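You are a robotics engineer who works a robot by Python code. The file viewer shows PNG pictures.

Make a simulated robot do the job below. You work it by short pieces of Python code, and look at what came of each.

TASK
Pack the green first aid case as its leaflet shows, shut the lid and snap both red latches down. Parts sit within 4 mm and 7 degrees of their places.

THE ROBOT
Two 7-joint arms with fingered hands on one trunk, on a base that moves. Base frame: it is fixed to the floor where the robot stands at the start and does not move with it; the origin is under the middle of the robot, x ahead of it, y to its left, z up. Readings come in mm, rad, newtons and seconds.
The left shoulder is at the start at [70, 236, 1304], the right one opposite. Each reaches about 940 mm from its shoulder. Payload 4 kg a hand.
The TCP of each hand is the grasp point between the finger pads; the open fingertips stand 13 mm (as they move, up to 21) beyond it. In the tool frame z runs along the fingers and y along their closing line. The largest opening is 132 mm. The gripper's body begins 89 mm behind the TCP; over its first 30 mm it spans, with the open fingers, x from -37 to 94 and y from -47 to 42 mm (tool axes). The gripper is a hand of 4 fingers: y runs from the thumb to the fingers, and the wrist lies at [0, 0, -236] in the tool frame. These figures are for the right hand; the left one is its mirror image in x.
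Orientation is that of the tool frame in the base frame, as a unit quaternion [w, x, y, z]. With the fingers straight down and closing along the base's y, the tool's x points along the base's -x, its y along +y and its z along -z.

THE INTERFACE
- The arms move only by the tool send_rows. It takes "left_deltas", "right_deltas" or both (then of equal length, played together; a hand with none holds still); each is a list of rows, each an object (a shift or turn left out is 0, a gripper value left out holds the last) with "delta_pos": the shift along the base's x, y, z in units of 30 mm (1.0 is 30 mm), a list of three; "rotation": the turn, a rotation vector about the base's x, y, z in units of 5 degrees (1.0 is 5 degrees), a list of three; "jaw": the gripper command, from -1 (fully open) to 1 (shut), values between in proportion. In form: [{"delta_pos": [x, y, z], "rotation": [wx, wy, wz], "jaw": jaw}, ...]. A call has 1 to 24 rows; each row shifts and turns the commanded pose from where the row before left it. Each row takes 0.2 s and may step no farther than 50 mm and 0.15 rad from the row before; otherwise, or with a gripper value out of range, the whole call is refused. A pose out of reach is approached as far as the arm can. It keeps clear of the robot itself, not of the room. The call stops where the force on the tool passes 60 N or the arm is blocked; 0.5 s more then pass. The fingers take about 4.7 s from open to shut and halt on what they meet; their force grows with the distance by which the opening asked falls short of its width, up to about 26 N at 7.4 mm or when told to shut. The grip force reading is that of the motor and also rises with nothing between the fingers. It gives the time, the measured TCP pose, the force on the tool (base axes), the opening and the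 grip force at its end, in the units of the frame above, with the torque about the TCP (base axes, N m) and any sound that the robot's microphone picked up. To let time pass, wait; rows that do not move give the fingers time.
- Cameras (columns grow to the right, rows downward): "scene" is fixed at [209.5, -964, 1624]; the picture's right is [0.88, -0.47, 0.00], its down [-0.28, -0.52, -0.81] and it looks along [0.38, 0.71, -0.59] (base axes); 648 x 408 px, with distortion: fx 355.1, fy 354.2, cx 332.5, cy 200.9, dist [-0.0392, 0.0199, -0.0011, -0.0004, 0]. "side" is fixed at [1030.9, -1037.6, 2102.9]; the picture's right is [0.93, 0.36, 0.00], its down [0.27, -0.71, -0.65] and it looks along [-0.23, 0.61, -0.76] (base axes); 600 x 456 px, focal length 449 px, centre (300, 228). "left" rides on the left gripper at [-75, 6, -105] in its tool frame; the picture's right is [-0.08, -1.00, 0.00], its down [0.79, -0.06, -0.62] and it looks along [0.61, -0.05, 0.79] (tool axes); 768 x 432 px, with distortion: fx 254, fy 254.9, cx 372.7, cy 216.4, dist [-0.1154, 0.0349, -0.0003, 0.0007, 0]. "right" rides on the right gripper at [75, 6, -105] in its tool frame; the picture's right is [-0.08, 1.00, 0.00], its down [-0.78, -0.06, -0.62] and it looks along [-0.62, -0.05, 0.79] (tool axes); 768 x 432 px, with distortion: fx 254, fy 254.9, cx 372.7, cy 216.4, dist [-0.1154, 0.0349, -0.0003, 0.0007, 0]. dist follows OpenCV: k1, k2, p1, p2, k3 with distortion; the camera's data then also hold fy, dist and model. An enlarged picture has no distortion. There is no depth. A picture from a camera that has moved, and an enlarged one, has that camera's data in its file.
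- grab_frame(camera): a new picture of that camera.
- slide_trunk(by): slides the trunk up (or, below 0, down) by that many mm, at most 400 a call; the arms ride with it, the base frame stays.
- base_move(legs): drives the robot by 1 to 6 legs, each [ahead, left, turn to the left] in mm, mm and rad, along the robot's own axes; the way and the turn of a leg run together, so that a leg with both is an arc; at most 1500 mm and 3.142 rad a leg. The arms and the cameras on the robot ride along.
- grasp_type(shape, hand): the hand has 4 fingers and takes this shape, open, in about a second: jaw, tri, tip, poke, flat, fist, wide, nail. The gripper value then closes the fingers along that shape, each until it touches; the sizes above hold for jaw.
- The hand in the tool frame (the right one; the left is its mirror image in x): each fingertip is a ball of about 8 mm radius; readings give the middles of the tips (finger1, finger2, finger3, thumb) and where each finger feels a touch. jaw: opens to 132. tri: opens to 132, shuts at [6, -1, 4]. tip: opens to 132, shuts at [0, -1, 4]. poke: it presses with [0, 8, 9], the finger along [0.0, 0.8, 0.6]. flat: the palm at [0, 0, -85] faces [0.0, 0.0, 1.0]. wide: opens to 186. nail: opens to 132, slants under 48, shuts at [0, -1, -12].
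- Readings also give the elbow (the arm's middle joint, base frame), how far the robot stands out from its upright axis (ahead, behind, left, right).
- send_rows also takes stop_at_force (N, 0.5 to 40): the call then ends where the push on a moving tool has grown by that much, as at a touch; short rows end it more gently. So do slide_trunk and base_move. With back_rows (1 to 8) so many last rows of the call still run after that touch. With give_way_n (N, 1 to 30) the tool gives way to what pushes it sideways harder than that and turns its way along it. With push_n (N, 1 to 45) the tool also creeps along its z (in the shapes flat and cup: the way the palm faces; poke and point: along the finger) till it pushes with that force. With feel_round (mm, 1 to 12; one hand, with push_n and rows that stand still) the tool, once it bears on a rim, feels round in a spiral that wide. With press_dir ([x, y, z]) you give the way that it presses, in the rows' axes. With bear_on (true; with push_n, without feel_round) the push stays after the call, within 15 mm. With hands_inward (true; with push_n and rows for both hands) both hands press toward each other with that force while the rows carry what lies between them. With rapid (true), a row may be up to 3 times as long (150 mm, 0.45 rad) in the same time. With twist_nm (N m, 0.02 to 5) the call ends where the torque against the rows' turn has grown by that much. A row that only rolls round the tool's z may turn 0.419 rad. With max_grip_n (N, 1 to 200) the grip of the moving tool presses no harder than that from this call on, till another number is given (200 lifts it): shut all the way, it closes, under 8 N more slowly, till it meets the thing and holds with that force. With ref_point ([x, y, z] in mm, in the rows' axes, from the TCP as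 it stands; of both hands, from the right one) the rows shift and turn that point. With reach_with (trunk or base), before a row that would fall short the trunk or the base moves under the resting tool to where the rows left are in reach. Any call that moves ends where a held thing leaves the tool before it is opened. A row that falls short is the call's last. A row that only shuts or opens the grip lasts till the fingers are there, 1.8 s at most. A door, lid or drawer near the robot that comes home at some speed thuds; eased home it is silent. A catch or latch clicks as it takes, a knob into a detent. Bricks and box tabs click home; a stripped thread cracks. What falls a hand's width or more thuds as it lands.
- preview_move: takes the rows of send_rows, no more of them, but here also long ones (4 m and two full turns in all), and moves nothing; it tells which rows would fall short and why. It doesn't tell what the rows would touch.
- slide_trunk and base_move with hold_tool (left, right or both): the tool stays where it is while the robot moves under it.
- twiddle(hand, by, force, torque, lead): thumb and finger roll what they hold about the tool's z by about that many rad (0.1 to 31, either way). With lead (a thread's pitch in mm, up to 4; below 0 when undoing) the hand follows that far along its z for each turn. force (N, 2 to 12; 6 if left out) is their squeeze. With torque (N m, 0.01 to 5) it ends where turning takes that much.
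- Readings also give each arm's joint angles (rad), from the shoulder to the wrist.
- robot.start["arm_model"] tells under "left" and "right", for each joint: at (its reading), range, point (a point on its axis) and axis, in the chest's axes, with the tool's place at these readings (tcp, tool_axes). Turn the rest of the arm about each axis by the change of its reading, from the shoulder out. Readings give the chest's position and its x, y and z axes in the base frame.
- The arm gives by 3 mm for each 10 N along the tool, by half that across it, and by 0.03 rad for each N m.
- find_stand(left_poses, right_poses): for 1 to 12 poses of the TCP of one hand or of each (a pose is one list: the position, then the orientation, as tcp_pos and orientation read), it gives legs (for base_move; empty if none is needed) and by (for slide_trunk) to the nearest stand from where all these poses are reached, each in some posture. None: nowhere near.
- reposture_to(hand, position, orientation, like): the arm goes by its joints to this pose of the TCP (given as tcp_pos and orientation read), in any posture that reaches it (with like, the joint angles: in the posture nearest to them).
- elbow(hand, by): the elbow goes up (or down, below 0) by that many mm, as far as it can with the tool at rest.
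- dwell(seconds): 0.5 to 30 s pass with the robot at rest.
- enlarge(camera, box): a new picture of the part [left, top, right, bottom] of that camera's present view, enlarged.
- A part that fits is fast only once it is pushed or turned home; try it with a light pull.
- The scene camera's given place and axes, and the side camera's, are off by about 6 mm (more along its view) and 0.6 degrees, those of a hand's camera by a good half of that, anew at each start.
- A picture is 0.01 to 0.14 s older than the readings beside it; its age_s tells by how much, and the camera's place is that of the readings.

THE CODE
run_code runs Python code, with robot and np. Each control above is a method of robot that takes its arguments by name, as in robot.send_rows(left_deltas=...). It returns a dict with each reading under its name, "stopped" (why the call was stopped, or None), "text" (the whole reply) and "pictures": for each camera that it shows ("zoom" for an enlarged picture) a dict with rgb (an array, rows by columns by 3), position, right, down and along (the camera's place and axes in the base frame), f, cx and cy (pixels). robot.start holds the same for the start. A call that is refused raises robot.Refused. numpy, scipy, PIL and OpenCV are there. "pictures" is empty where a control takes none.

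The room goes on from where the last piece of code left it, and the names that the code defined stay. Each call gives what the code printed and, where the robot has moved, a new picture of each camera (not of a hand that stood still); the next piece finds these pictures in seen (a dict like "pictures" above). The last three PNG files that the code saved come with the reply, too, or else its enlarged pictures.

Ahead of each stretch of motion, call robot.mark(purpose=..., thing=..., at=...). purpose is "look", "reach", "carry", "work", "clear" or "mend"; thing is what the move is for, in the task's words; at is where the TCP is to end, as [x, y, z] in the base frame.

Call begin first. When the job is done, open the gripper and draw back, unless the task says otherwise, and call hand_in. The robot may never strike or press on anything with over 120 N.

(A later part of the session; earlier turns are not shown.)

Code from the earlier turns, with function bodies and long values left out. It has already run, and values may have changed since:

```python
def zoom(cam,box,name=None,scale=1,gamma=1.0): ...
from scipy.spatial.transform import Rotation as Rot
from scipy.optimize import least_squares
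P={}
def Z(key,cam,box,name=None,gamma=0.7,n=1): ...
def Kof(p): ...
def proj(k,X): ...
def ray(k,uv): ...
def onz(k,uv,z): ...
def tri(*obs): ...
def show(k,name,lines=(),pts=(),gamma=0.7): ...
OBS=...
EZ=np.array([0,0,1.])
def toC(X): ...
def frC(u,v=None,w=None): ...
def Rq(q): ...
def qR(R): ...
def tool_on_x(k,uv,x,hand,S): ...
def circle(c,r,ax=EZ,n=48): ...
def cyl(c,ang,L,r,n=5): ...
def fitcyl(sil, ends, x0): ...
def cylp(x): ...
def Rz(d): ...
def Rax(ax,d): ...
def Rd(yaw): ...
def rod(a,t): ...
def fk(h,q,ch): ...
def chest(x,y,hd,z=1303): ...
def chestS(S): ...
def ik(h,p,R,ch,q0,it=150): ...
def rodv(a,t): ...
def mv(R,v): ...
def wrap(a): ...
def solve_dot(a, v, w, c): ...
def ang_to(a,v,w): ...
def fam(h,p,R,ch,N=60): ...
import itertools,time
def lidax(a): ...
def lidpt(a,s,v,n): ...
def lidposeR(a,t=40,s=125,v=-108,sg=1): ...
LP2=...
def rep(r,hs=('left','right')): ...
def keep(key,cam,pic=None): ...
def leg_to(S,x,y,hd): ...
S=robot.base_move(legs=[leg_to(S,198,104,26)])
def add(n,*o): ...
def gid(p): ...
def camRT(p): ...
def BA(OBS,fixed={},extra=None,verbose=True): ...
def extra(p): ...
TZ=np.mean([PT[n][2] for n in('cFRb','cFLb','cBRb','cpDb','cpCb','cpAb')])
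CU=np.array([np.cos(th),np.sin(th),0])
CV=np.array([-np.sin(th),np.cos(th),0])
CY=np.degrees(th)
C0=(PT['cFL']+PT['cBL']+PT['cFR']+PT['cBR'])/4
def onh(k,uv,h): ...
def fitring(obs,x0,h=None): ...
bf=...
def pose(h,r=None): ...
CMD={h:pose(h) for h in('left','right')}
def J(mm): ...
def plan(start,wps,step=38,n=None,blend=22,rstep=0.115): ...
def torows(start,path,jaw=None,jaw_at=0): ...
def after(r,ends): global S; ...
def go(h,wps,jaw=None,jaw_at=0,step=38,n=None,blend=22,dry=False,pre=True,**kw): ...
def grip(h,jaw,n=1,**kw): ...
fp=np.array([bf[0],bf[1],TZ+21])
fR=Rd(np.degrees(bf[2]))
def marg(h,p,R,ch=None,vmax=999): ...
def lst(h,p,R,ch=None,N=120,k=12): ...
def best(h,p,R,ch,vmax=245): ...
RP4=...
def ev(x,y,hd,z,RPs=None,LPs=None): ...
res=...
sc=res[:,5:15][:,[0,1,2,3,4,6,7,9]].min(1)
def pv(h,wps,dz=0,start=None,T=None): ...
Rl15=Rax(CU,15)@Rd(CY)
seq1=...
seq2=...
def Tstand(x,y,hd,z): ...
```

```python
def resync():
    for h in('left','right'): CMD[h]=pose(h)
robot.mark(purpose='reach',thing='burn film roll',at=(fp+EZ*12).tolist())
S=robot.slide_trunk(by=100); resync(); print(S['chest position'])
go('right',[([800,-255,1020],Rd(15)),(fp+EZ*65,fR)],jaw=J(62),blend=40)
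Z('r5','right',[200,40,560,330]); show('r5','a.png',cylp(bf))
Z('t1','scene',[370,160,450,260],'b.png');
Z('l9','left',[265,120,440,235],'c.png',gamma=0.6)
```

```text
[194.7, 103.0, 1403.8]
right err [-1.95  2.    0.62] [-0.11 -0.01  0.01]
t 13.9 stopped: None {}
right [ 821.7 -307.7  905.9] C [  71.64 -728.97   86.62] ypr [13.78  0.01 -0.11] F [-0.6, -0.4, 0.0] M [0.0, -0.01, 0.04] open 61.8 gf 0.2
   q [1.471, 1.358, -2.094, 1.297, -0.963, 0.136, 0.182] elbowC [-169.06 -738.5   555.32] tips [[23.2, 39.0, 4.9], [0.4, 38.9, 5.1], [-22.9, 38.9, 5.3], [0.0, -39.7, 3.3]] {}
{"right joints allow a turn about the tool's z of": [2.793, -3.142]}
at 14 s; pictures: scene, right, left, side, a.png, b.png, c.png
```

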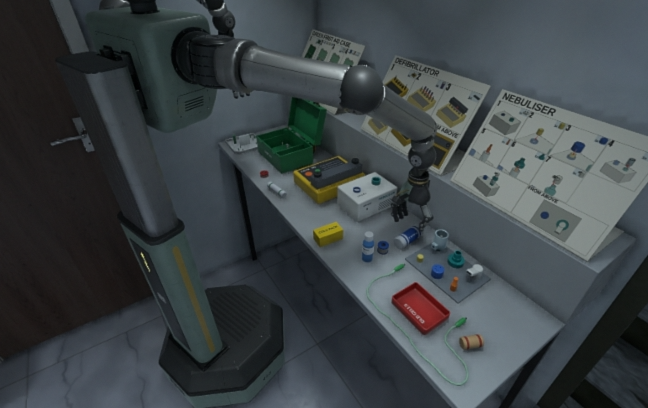

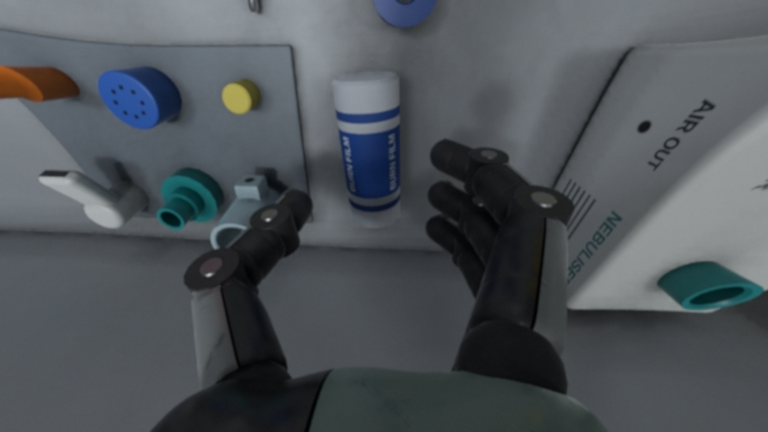

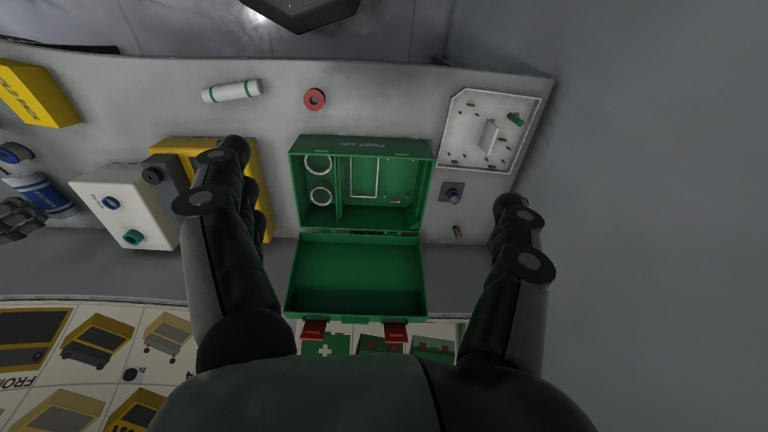

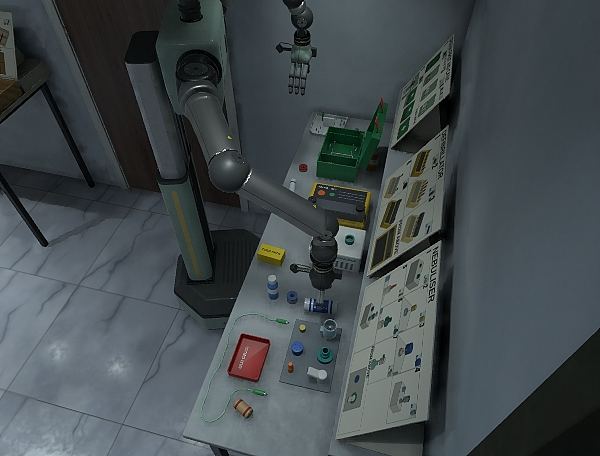

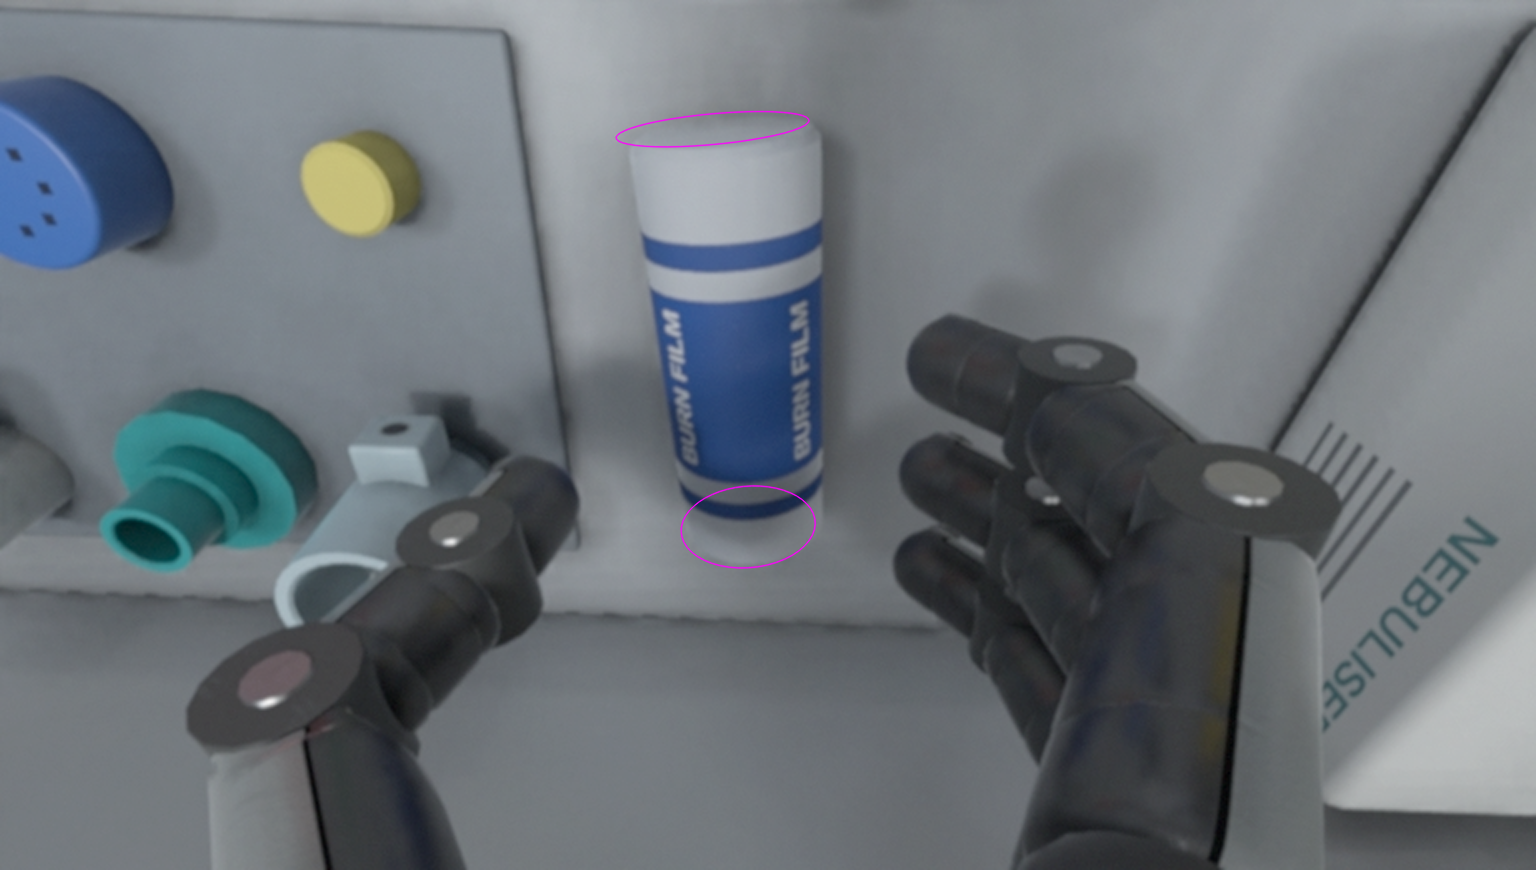

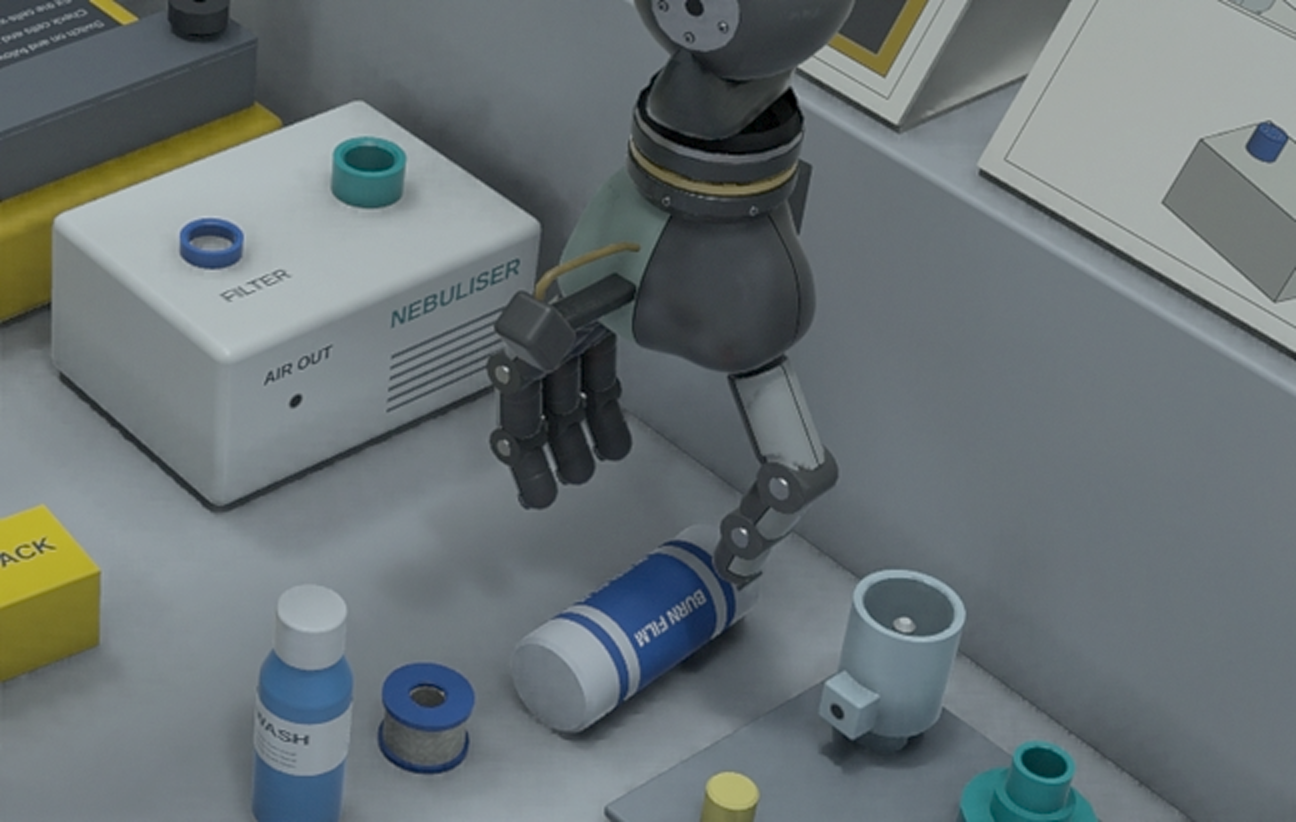

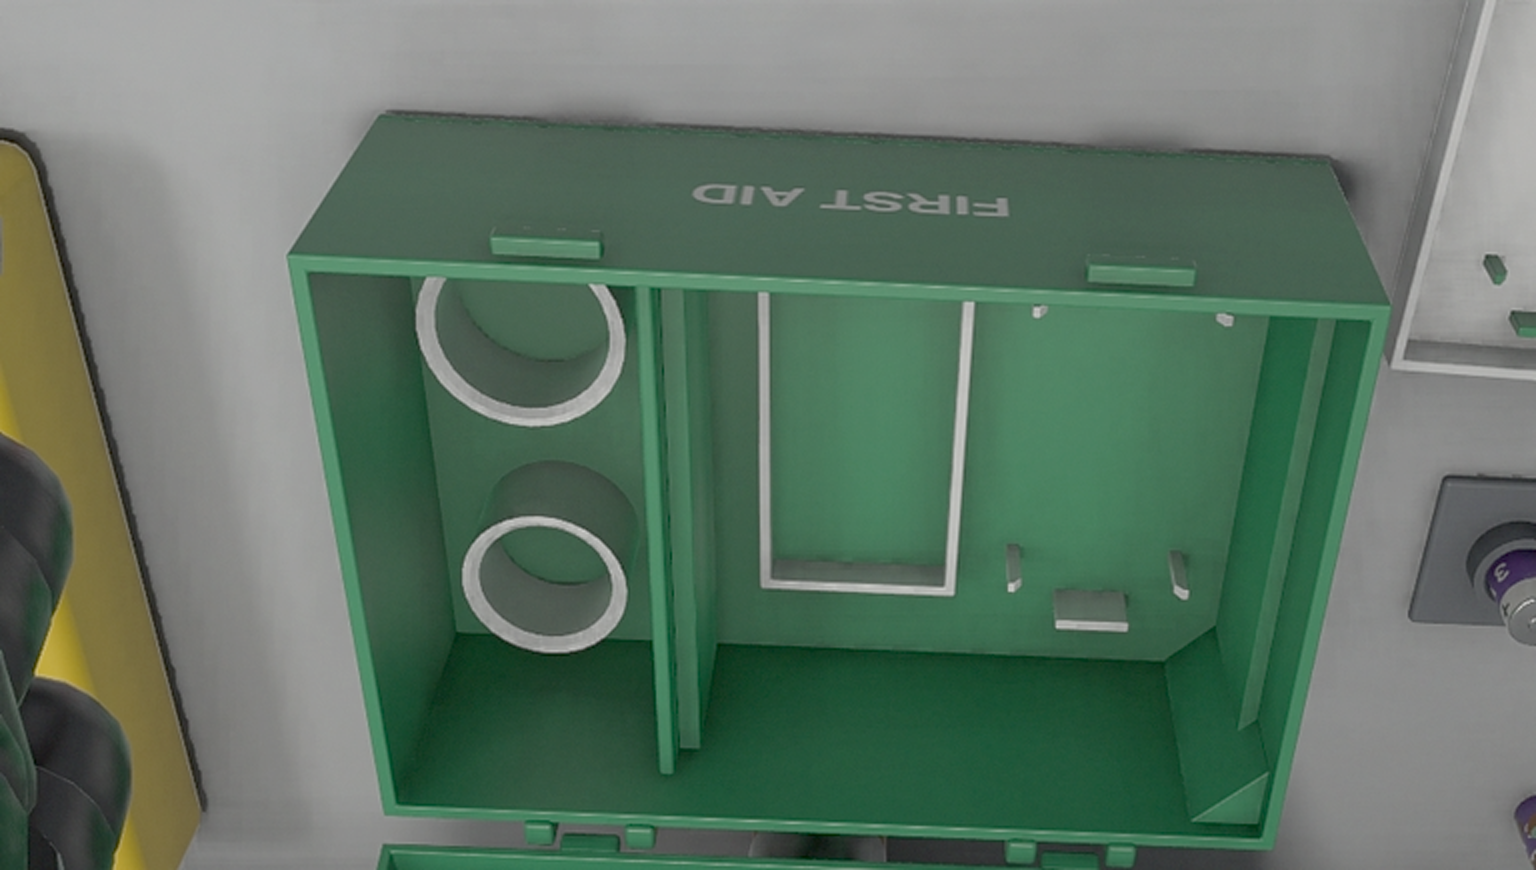

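```python
add('yel',('r5',(345,188))); add('mat1',('r5',(506,31))); add('mat4',('r5',(577,548)))
add('port',('r5',(395,429)),('t1',(837,711)),('r1',(311,768)))
keep('right3','right',seen['right']); add('air',('right3',(1288,253))); add('bcap',('right3',(255,203)))
add('cFR',('l9',(288,254)));add('cFL',('l9',(1391,305)));add('cBR',('l9',(386,814)));add('cBL',('l9',(1272,849)));add('cFRb',('l9',(381,115)));add('cFLb',('l9',(1327,160)))
add('frameBL',('l9',(955,596)));add('endB',('l9',(1092,626)));add('postFR',('l9',(1037,313)));add('postFL',('l9',(1228,322)));add('postBR',('l9',(1012,588)));add('postBL',('l9',(1183,595)));add('div',('l9',(667,773)))
PT=BA(OBS,extra=extra)
def setframe():
    global TZ,CU,CV,CY,C0
    TZ=np.mean([PT[n][2] for n in('cFRb','cFLb','cBRb','cpDb','cpCb','cpAb')])
    d=(PT['cFL']+PT['cBL']-PT['cFR']-PT['cBR']); th=np.arctan2(-d[0],d[1])
    CU=np.array([np.cos(th),np.sin(th),0]); CV=np.array([-np.sin(th),np.cos(th),0]); CY=np.degrees(th)
    C0=(PT['cFL']+PT['cBL']+PT['cFR']+PT['cBR'])/4; C0[2]=TZ; print(C0,CY)
setframe()
for n in ['cpA','cpC','bbtop','bttop','yel','mat1','mat4','port','air','cFR','cBL','frameBL','endB','endF','postFR','postFL','postBR','postBL']: print(n,PT[n],toC(PT[n]),[round(float(np.linalg.norm(proj(k,PT[n])[0]-np.array(uv))),1) for k,uv in OBS[n]])
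def toT(h,X,r=None): p,R=pose(h,r); return (np.array(X)-p)@R
for n,a,b in [('tPIP',(275,680),(780,488)),('tDIP',(454,530),(741,538)),('fPIP',(1243,483),(502,372)),('fDIP',(1078,355),(503,447)),('f1tip',(952,365),(537,488)),('f3tip',(930,565),(613,441)),('ttip',(533,500),(737,565))]:
    X,e=tri(('r5',a),('t1',b)); print(n,toT('right',X),e)
bf,e=fitcyl([('sd1',(750,655)),('sd1',(950,678)),('sd1',(742,783)),('sd1',(942,805)),('sc2',(985,402)),('sc2',(1110,316)),('sc2',(1052,516)),('sc2',(1188,420)),('r5',(643,245)),('r5',(822,232)),('r5',(680,490)),('r5',(823,480))],[('sc2',(955,499),-1),('sd1',(686,715),-1),('sd1',(1007,746),1),('r5',(725,129),-1)],[823,-290,0.3,110,21]); print('film',bf,np.degrees(bf[2]),e)
```

```text
scene [-3.35  3.13 -1.67] [-0.02 -0.6  -0.23]
side [ 0.16 -0.01  5.67] [0.1  0.04 0.1 ]
left [-2.79 -0.08 -3.83] [-0.07 -0.26 -0.07]
right [ 0.79 -0.4  -0.42] [ 0.07 -0.03 -0.39]
left [ 0.08 -0.03  0.2 ] [-0.03 -0.   -0.03]
left [ 0.15  0.4  -0.12] [-0.02  0.02 -0.01]
left [-0.27 -0.19 -0.17] [ 0.04 -0.01 -0.01]
left [-0.08 -0.11  0.03] [ 0.01 -0.03  0.06]
right [ 0.07  0.22 -0.09] [ 0.02 -0.02 -0.02]
right [ 0.38 -0.66  0.35] [-0.    0.01  0.04]
right [-0.42  0.18 -0.23] [-0.01  0.   -0.03]
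[666.08 407.56 820.29] 6.575365597400699
cpA [ 550.58 -152.4   858.95] [-178.86 -543.05   38.66] [0.6, 0.1, 0.8]
cpC [ 638.29 -197.45  859.79] [ -96.88 -597.85   39.5 ] [0.2, 0.2, 0.3]
bbtop [ 660.62 -313.68  921.94] [ -88.01 -715.87  101.65] [0.5, 0.4, 0.2]
bttop [ 724.47 -305.38  843.64] [ -23.63 -714.94   23.35] [0.3, 0.3, 1.3, 0.8]
yel [ 796.37 -400.91  843.71] [  36.86 -818.08   23.42] [1.6, 1.2, 1.2, 0.3]
mat1 [ 763.32 -370.88  822.15] [   7.46 -784.46    1.86] [0.2, 1.0, 1.5, 2.7, 1.0, 2.7]
mat4 [ 909.88 -351.21  823.23] [ 155.31 -781.7     2.94] [0.9, 1.2, 1.3, 0.7]
port [ 850.86 -393.47  854.19] [  91.84 -816.93   33.89] [0.7, 0.5, 1.9]
air [ 761.19 -146.99  866.78] [  30.98 -561.8    46.49] [0.5, 0.9, 0.7]
cFR [601.06 279.8  905.2 ] [ -79.22 -119.48   84.91] [0.4, 1.8, 1.5, 0.3, 0.5, 1.1, 1.7]
cBL [731.26 535.09 905.39] [ 79.36 119.23  85.1 ] [1.5, 1.3, 0.7, 2.0, 0.2]
frameBL [709.94 444.63 836.48] [47.82 31.8  16.19] [0.5, 0.4, 0.3, 0.9]
endB [710.15 484.9  841.63] [52.63 71.78 21.34] [1.1, 0.5, 1.2, 2.0, 0.5]
endF [597.41 472.21 841.11] [-60.82  72.08  20.82] [0.3, 0.3]
postFR [615.15 449.28 845.91] [-45.82  47.28  25.61] [0.2, 0.4, 0.4]
postFL [609.62 497.64 846.05] [-45.77  95.95  25.76] [0.6, 0.5, 0.2]
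postBR [698.6  459.08 845.31] [38.21 47.45 25.02] [1.0, 1.1, 0.9, 0.5]
postBL [692.84 507.14 845.7 ] [37.99 95.86 25.41] [0.4, 1.0, 1.9, 0.5]
tPIP [  9.79 -58.39 -47.67] [0.2, 0.2]
tDIP [  8.68 -45.9  -15.46] [0.3, 0.3]
fPIP [ 32.64  55.01 -47.89] [0.1, 0.1]
fDIP [ 30.67  51.87 -12.01] [0.2, 0.2]
f1tip [22.19 39.07  5.46] [0.1, 0.1]
f3tip [-24.6   39.54   6.72] [0.1, 0.1]
ttip [ -1.18 -40.6    6.71] [0.5, 0.5]
film [ 823.21 -307.84    0.24  107.7    20.65] 13.559089634611757 1.5211912236222815
at 14 s; pictures: none, as the robot has not moved
```

```python
for h,k,r in(('right','right0',robot.start),('right','right3',S),('left','left0',robot.start),('left','l9',S)):
    p,R=pose(h,r); print(h,(P[k]['position']-p)@R,(np.array([P[k]['right'],P[k]['down'],P[k]['along']])@R).round(4).tolist())
fp=np.array([bf[0],bf[1],TZ+21]); fR=Rd(np.degrees(bf[2]))
CMD['right']=pose('right')
go('right',[(fp+EZ*7.5,fR)],jaw=J(52),step=25)
grip('right',1,max_grip_n=10)
Z('r6','right',[160,20,600,380],'a.png'); print(S['text'])
Z('t2','scene',[380,180,440,260],'b.png');
```

```text
right [  75.11    5.71 -104.44] [[-0.0776, 0.997, 0.0014], [-0.7822, -0.06, -0.6201], [-0.6183, -0.0492, 0.7845]]
right [  75.68    7.43 -107.1 ] [[-0.0778, 0.997, -0.001], [-0.7846, -0.0618, -0.6169], [-0.6151, -0.0472, 0.7871]]
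left [ -75.5     4.55 -105.55] [[-0.076, -0.9971, 0.0], [0.7855, -0.06, -0.6161], [0.6143, -0.0468, 0.7877]]
left [ -74.55    6.35 -104.67] [[-0.0763, -0.9971, 0.0003], [0.7854, -0.0603, -0.6159], [0.6142, -0.0468, 0.7878]]
right err [ 0.19 -0.46  2.81] [-0.11 -0.01  0.22]
t 15.5 stopped: None {}
right [ 823.4 -308.3  851.6] C [  74.31 -729.17   31.31] ypr [13.78  0.01 -0.11] F [-0.1, 0.5, 0.8] M [-0.01, -0.01, -0.04] open 51.4 gf 0.1
   q [1.297, 1.246, -2.105, 1.162, -0.796, 0.202, 0.22] elbowC [-149.82 -715.72  530.61] tips [[23.0, 35.2, 6.5], [0.1, 35.0, 5.8], [-23.4, 35.9, 5.7], [0.1, -35.2, 4.6]] {}
{"right joints allow a turn about the tool's z of": [2.967, -3.316]}
right err [ 0.29 -0.76  2.61] [-0.11 -0.01  0.22]
t 16.7 stopped: None {}
right [ 823.5 -308.6  851.4] C [  74.38 -729.48   31.11] ypr [13.78  0.01 -0.11] F [0.1, -0.4, 0.1] M [0.0, 0.0, 0.0] open 37.5 gf 9.7
   q [1.297, 1.246, -2.105, 1.162, -0.794, 0.202, 0.22] elbowC [-149.82 -715.72  530.61] tips [[23.0, 25.6, 5.0], [0.1, 26.1, 4.9], [-23.3, 26.1, 4.6], [0.7, -28.5, 2.7]] {'right_touch': [[23.5, 19.8, 5.5], [-0.1, 20.1, 4.8], [-23.4, 20.0, 5.1], [0.0, -22.5, 6.1]]}
{'left_mean force': [0.13, -0.13, 0.14], 'right_mean force': [0.21, 0.22, 0.16], 'right_touch': [[23.5, 19.8, 5.5], [-0.1, 20.1, 4.8], [-23.4, 20.0, 5.1], [0.0, -22.5, 6.1]], "right joints allow a turn about the tool's z of": [2.967, -3.316]}
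time: 16.7
left_tcp_pos: [489.2, 404.5, 1174.5]
left_orientation: [-0.001, 0.999, 0.044, 0.001]
left_force: [0.4, -1.0, -0.4]
left_mean force: [0.13, -0.13, 0.14]
left_moment: [-0.03, 0.01, -0.02]
left_opening: 132.1
left_finger_force: 0.1
left_shape: jaw
left_fingertips: [[-22.2, 74.5, 5.4], [-0.3, 74.0, 5.5], [23.2, 74.7, 5.8], [0.6, -75.7, 3.9]]
left_joint angles: [2.466, 0.48, -2.339, 2.311, -0.866, 0.401, 1.319]
left_elbow: [291.9, 562.7, 1637.4]
right_tcp_pos: [823.5, -308.6, 851.4]
right_orientation: [0.0, -0.12, 0.993, -0.001]
right_force: [0.1, -0.4, 0.1]
right_mean force: [0.21, 0.22, 0.16]
right_moment: [0.0, 0.0, 0.0]
right_opening: 37.5
right_finger_force: 9.7
right_shape: jaw
right_fingertips: [[23.0, 25.6, 5.0], [0.1, 26.1, 4.9], [-23.3, 26.1, 4.6], [0.7, -28.5, 2.7]]
right_touch: [[23.5, 19.8, 5.5], [-0.1, 20.1, 4.8], [-23.4, 20.0, 5.1], [0.0, -22.5, 6.1]]
right_joint angles: [1.297, 1.246, -2.105, 1.162, -0.794, 0.202, 0.22]
right_elbow: [599.2, -320.6, 1350.9]
right joints allow a turn about the tool's z of: [2.967, -3.316]
trunk travel left (down, up): [-883.0, 57.0]
robot x, y, heading: [192.3, 105.9, 0.43]
stands out: [446.0, 288.0, 452.0, 710.0]
chest position: [194.5, 100.9, 1404.0]
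chest axes: [[0.9067, 0.4217, -0.0029], [-0.4217, 0.9067, 0.0017], [0.0033, -0.0003, 1.0]]
at 17 s; pictures: scene, right, side, a.png, b.png
```

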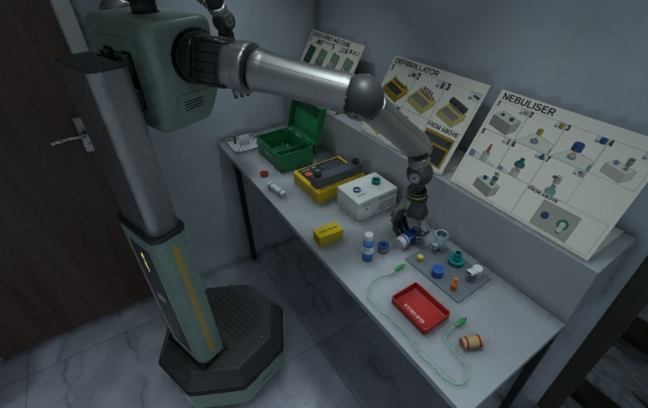

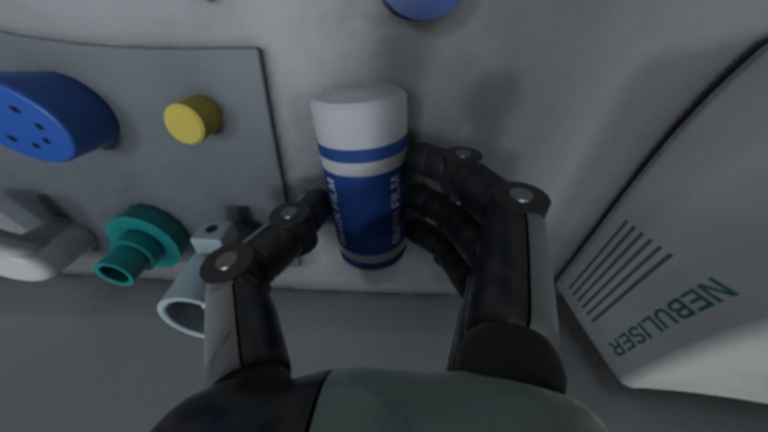

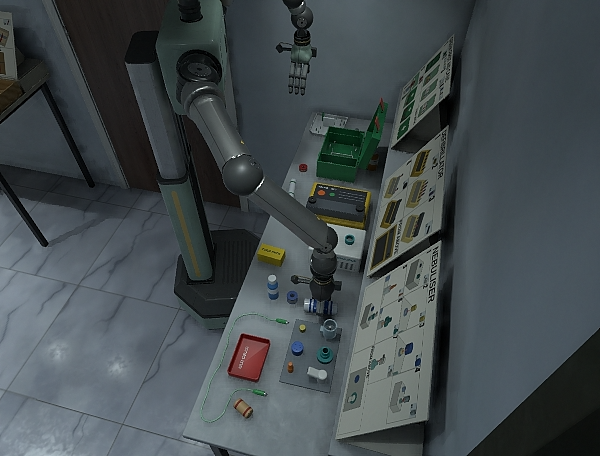

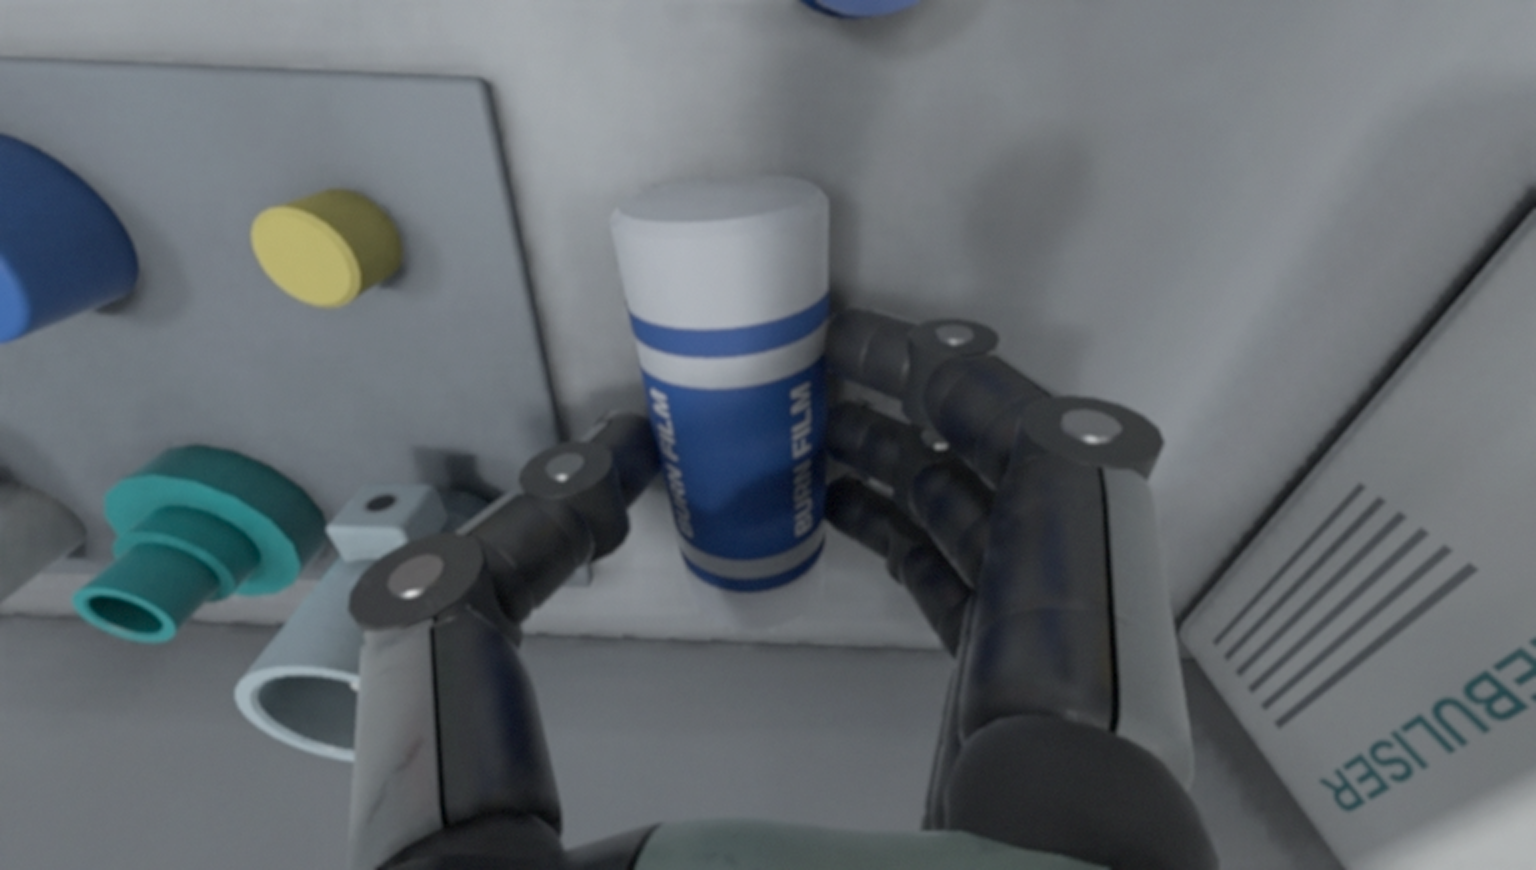

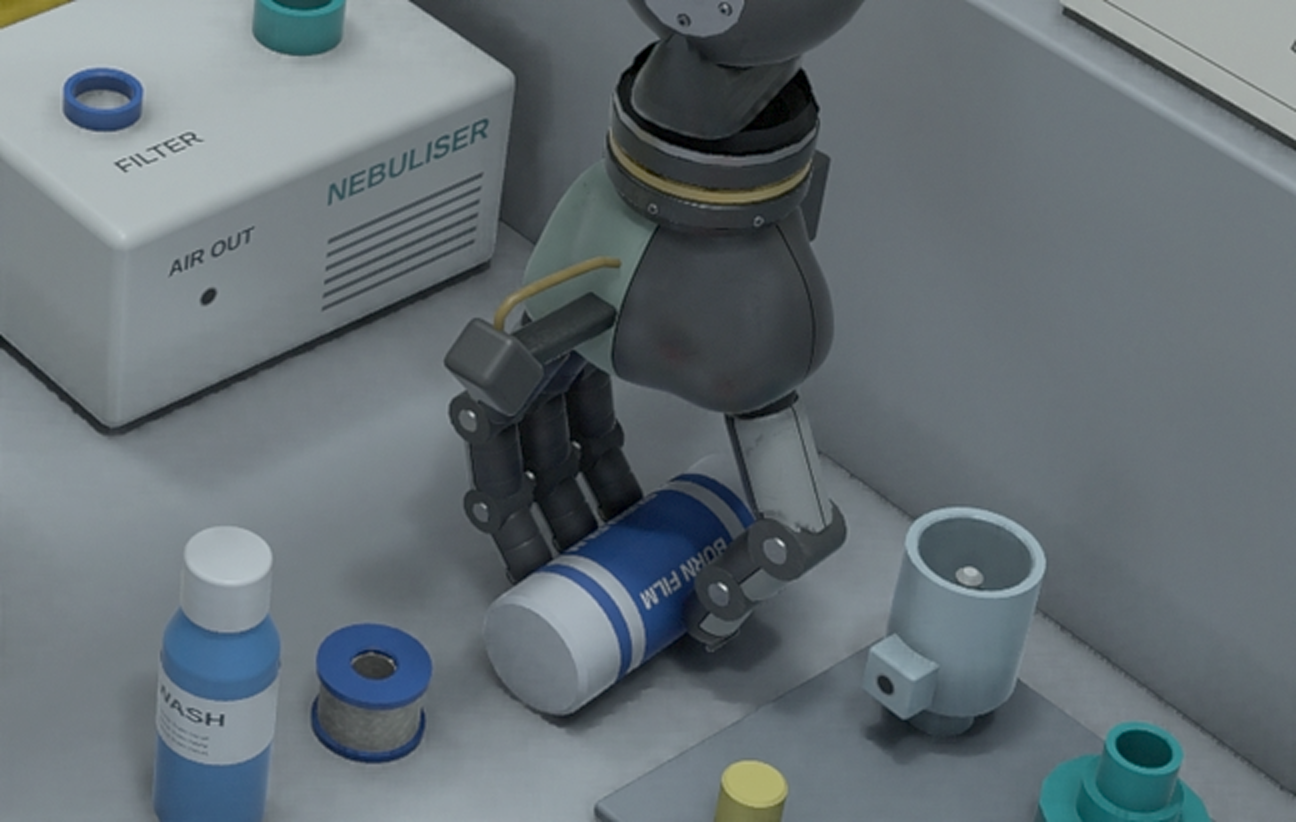

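```python
for n,a,b in [('tPIP',(415,576),(775,549)),('tDIP',(565,465),(719,594)),('fPIP',(1091,426),(468,419)),('fDIP',(954,335),(481,512)),('end',(722,201),(534,662)),('port',(381,503),(886,685)),('yel',(302,257),(753,784))]:
    X,e=tri(('r6',a),('t2',b)); print(n,X,toT('right',X),e)
def fitcyl3(sil,ends,c0,ax0,L,r):
    ax0=np.array(ax0,float); a=np.cross(ax0,[.1,.2,.97]); a/=np.linalg.norm(a); b=np.cross(ax0,a)
    def A(x): v=ax0+x[3]*a+x[4]*b; return v/np.linalg.norm(v)
    def res(x):
        c=x[:3]; ax=A(x); o=[]
        for k,uv in sil:
            t,v=ray(k,uv); n=np.cross(v,ax); n/=np.linalg.norm(n); o.append(abs((t-c)@n)-r)
        for k,uv,s in ends:
            t,v=ray(k,uv); o+=list(np.cross(c+ax*s*L/2-t,v))
        return o+list((c-c0)*0.02)+list(x[3:]*1)
    s=least_squares(res,np.r_[c0,0,0]); return s.x[:3],A(s.x),np.abs(s.fun).max()
c,ax,e=fitcyl3([('r6',(631,318)),('r6',(830,300)),('r6',(682,556)),('r6',(826,545)),('t2',(556,557)),('t2',(672,479)),('t2',(628,678)),('t2',(675,642))],[('r6',(722,201),-1),('t2',(534,662),-1)],fp,-fR[:,0],108,20.8)
print(c,ax,e,toT('right',c),ax@pose('right')[1], toT('right',P['r6']['position']))
```

```text
tPIP [ 826.03 -362.25  894.14] [ 10.33 -52.79 -42.63] [0.3, 0.3]
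tDIP [ 822.82 -346.01  864.24] [  9.57 -36.19 -12.77] [0.3, 0.3]
fPIP [ 779.48 -269.55  894.83] [ 33.46  48.32 -43.52] [0.4, 0.4]
fDIP [ 783.44 -276.62  860.31] [31.29 40.59 -8.99] [0.2, 0.2]
end [ 774.02 -321.66  836.62] [51.16 -0.87 14.8 ] [0.3, 0.3]
port [ 850.87 -393.58  853.59] [ -6.34 -89.06  -2.02] [0.2, 0.2]
yel [ 796.07 -401.04  843.68] [ 48.66 -83.23   7.9 ] [0.1, 0.1]
[ 826.21 -308.86  838.97] [0.97 0.24 0.03] 1.2366623626399722 [-2.57 -0.87 12.43] [-1.    0.   -0.03] [  74.97    6.54 -104.  ]
at 17 s; pictures: none, as the robot has not moved
```

```python
def cyl3(c,ax,ss,r): return [circle(c+ax*s,r,ax) for s in ss]
L=cyl3(fp,-fR[:,0],[-54,54],18.5)+cyl3(fp,-fR[:,0],[-35,35],20.8)
show('r6','a.png',L); show('t2','b.png',L); show('r5','c.png',L)
```

```text
at 17 s; pictures: a.png, b.png, c.png
```

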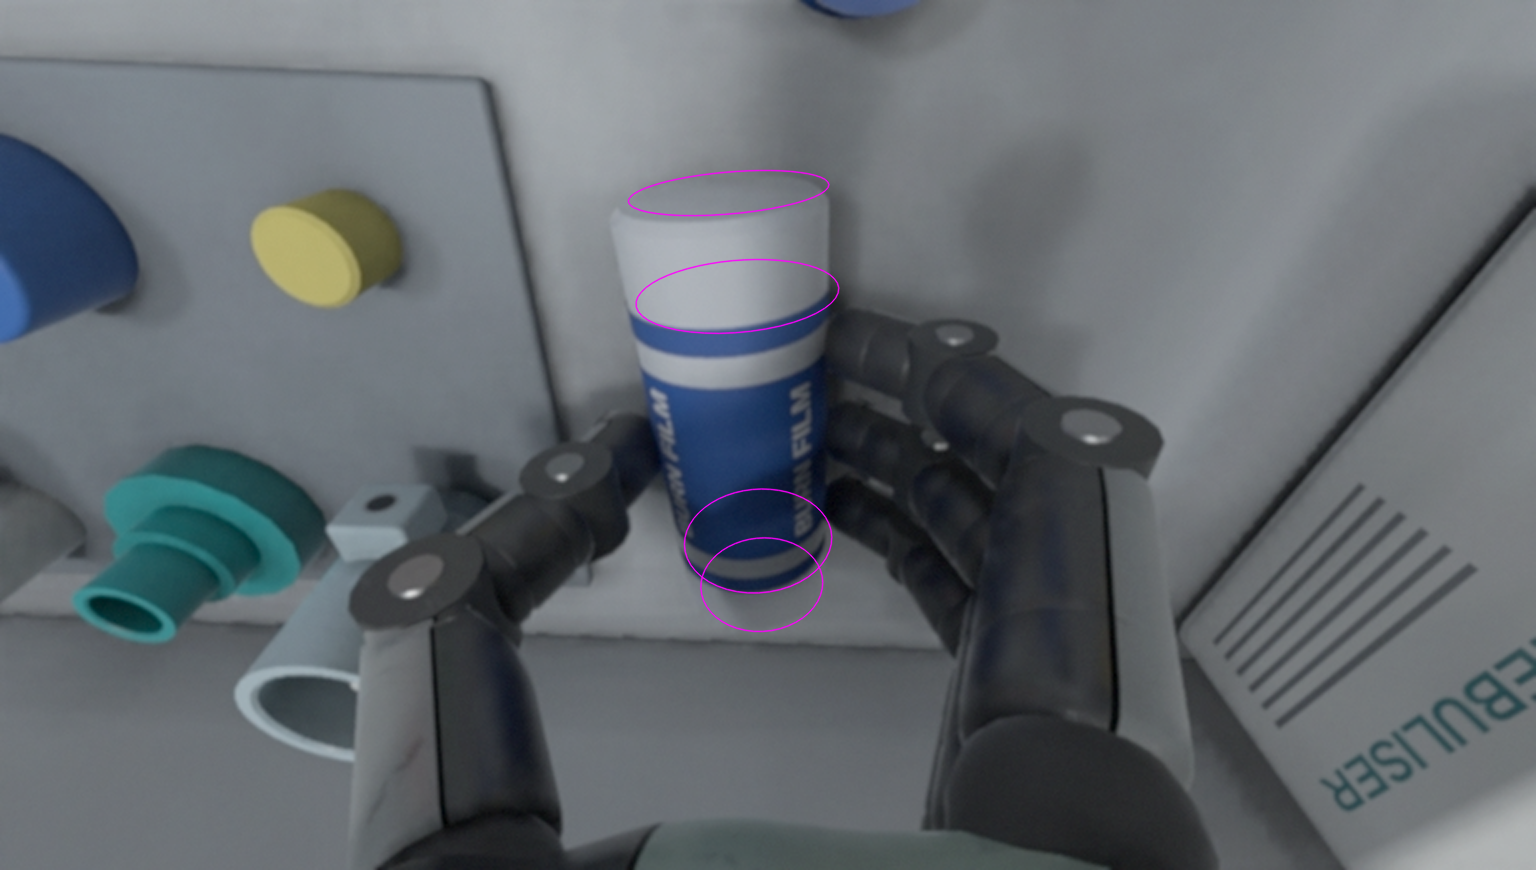

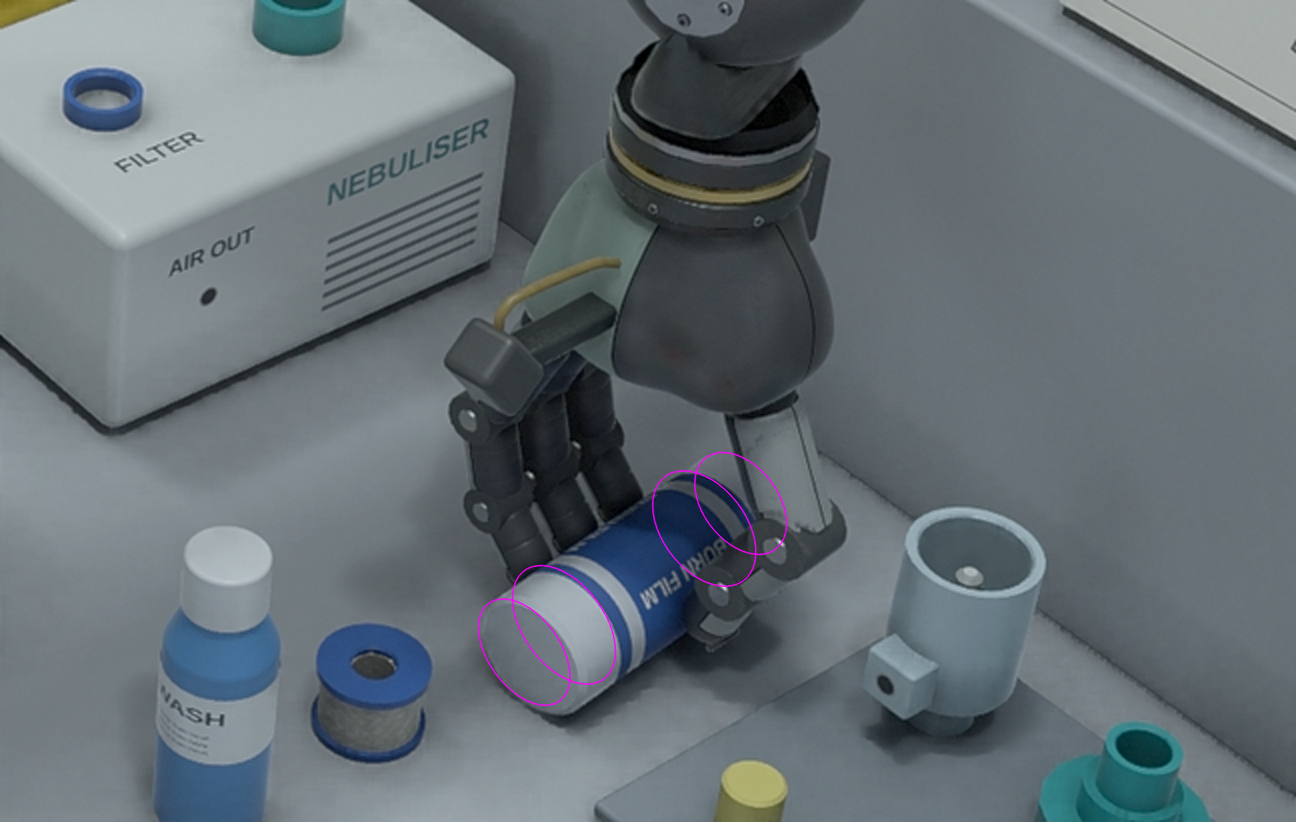

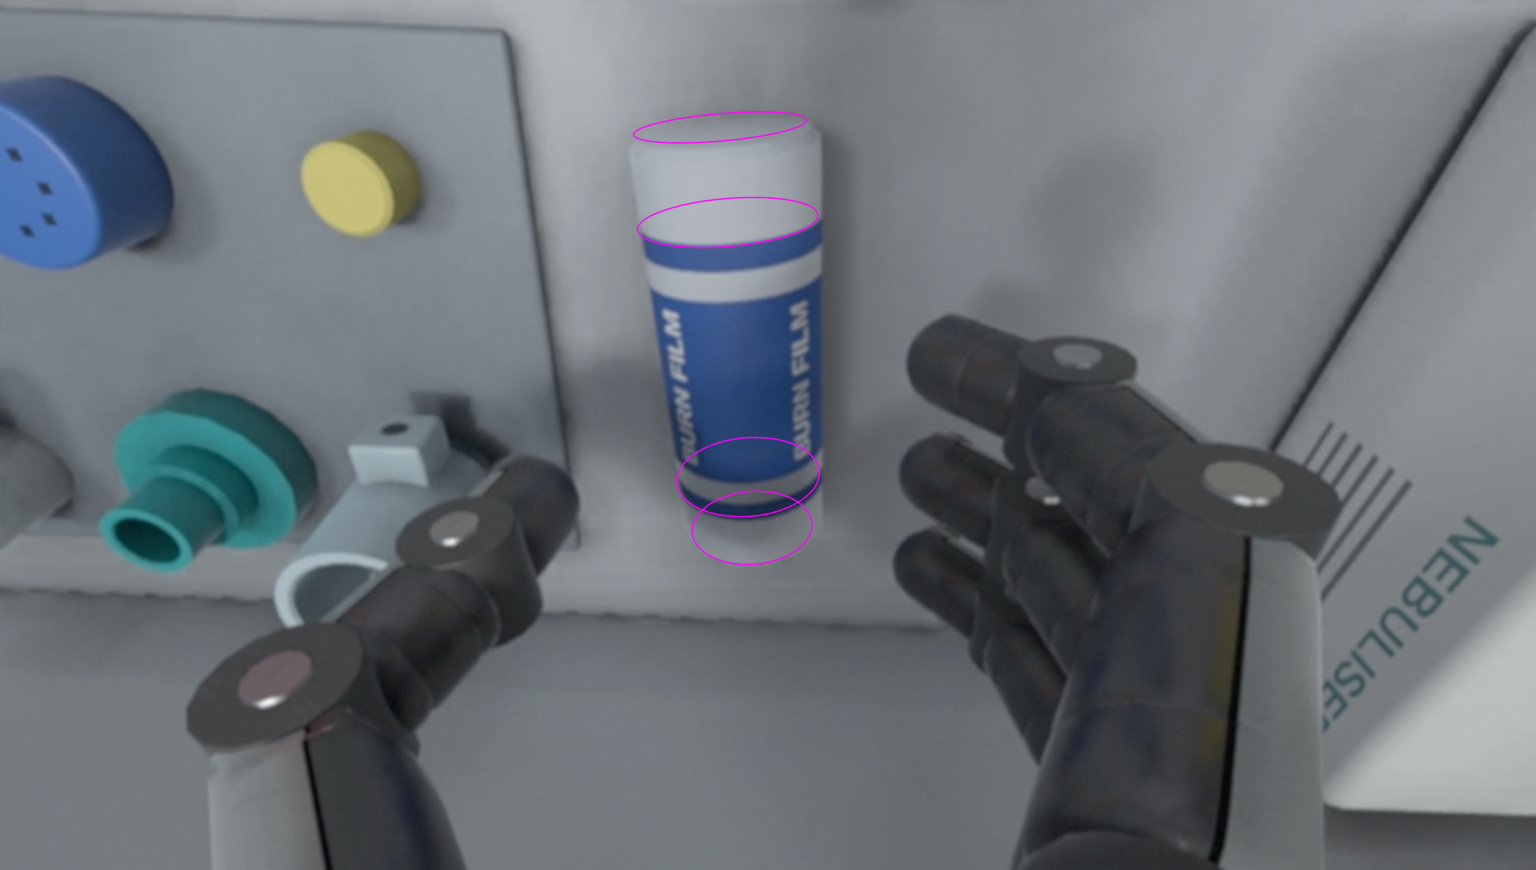

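```python
CAMT={'right':np.array([75,6,-105.]),'left':np.array([-75,6,-105.])}
def pose2(h,r=None):
    r=r or S; p,R=pose(h,r); pic=r['pictures'].get(h) if r.get('pictures') else None
    if pic is None: pic=robot.grab_frame(camera=h)['pictures'][h]
    return (p+np.array(pic['position'])-R@CAMT[h])/2,R
def after(r,ends,moved=True):
    global S
    S=r
    for h,e in ends.items():
        m=pose2(h); dr=Rot.from_matrix(m[1]@e[1].T).as_rotvec(); print(h,'err',m[0]-e[0],np.degrees(dr))
        if r['stopped'] or np.linalg.norm(m[0]-e[0])>4: CMD[h]=m
        elif moved: CMD[h]=(e[0]+0.5*(m[0]-e[0]),Rot.from_rotvec(0.5*dr).as_matrix()@e[1])
    rep(r,list(ends)); known=set(robot.start.keys()); ex={k:r[k] for k in r if k not in known and 'touch' not in k and 'allow' not in k}
    if ex: print(ex)
    return r
def grip(h,jaw,n=1,**kw):
    return after(robot.send_rows(**{h+'_deltas':[{'jaw':jaw}]*n},**kw),{h:CMD[h]},False)
CMD['right']=(CMD['right'][0]+0.8*(pose2('right')[0]-CMD['right'][0]),CMD['right'][1])
def held(X,R,off): return (np.array(X,float)-R@np.array(off,float),R)
foff=[-0.7,-1,10.3]; Rf=Rax(CU,25)@Rd(CY)
robot.mark(purpose='carry',thing='burn film roll',at=held(frC(-4,71.7,27),Rf,foff)[0].tolist())
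go('right',[(CMD['right'][0]+EZ*125,fR),([785,-190,1005],Rd(12)),([705,180,1005],Rax(CU,12)@Rd(9)),held(frC(-4,62,150),Rf,foff),held(frC(-4,70,85),Rf,foff)],step=44,blend=25)
def rect(u0,u1,v0,v1,h): return [frC(u,v,h) for u,v in[(u0,v0),(u1,v0),(u1,v1),(u0,v1),(u0,v0)]]
CASE=[rect(-79.3,79.3,-119.4,119.4,85),rect(-47.8,47.8,-23.6,31.8,16),rect(51.3,54,61.8,82,21),rect(-62.1,-59.5,61.8,82,21)]
p,R=CMD['right']; c=p+R@foff; L=CASE+cyl3(c,R[:,0],[-54,54],18.5)+cyl3(c,R[:,0],[-35,35],20.8)
Z('r7','right',[190,20,580,340]); show('r7','a.png',L)
Z('l10','left',[290,120,450,235]); show('l10','b.png',L,gamma=0.6)
Z('t3','side',[315,110,385,185]); show('t3','c.png',L,gamma=0.6)
```

```text
right err [1.14 0.53 1.87] [-0.12 -0.12 -0.26]
t 22.5 stopped: None {}
right [655.1 473.  917.2] C [-3.41 66.26 96.91] ypr [ 6.32 -0.1  24.87] F [-0.2, -0.1, -1.2] M [-0.03, 0.0, 0.0] open 37.4 gf 9.4
   q [1.295, 0.031, -1.813, 1.127, -0.796, -0.073, 1.379] elbowC [ -56.04 -324.78  478.31] tips [[23.0, 25.6, 5.0], [0.1, 26.1, 4.9], [-23.3, 26.1, 4.6], [0.7, -28.5, 2.7]] {'right_touch': [[22.8, 20.0, 4.9], [-0.7, 19.6, 4.4], [-23.0, 19.4, 4.8], [-0.1, -22.4, 6.2]]}
at 23 s; pictures: scene, right, side, a.png, b.png, c.png
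```

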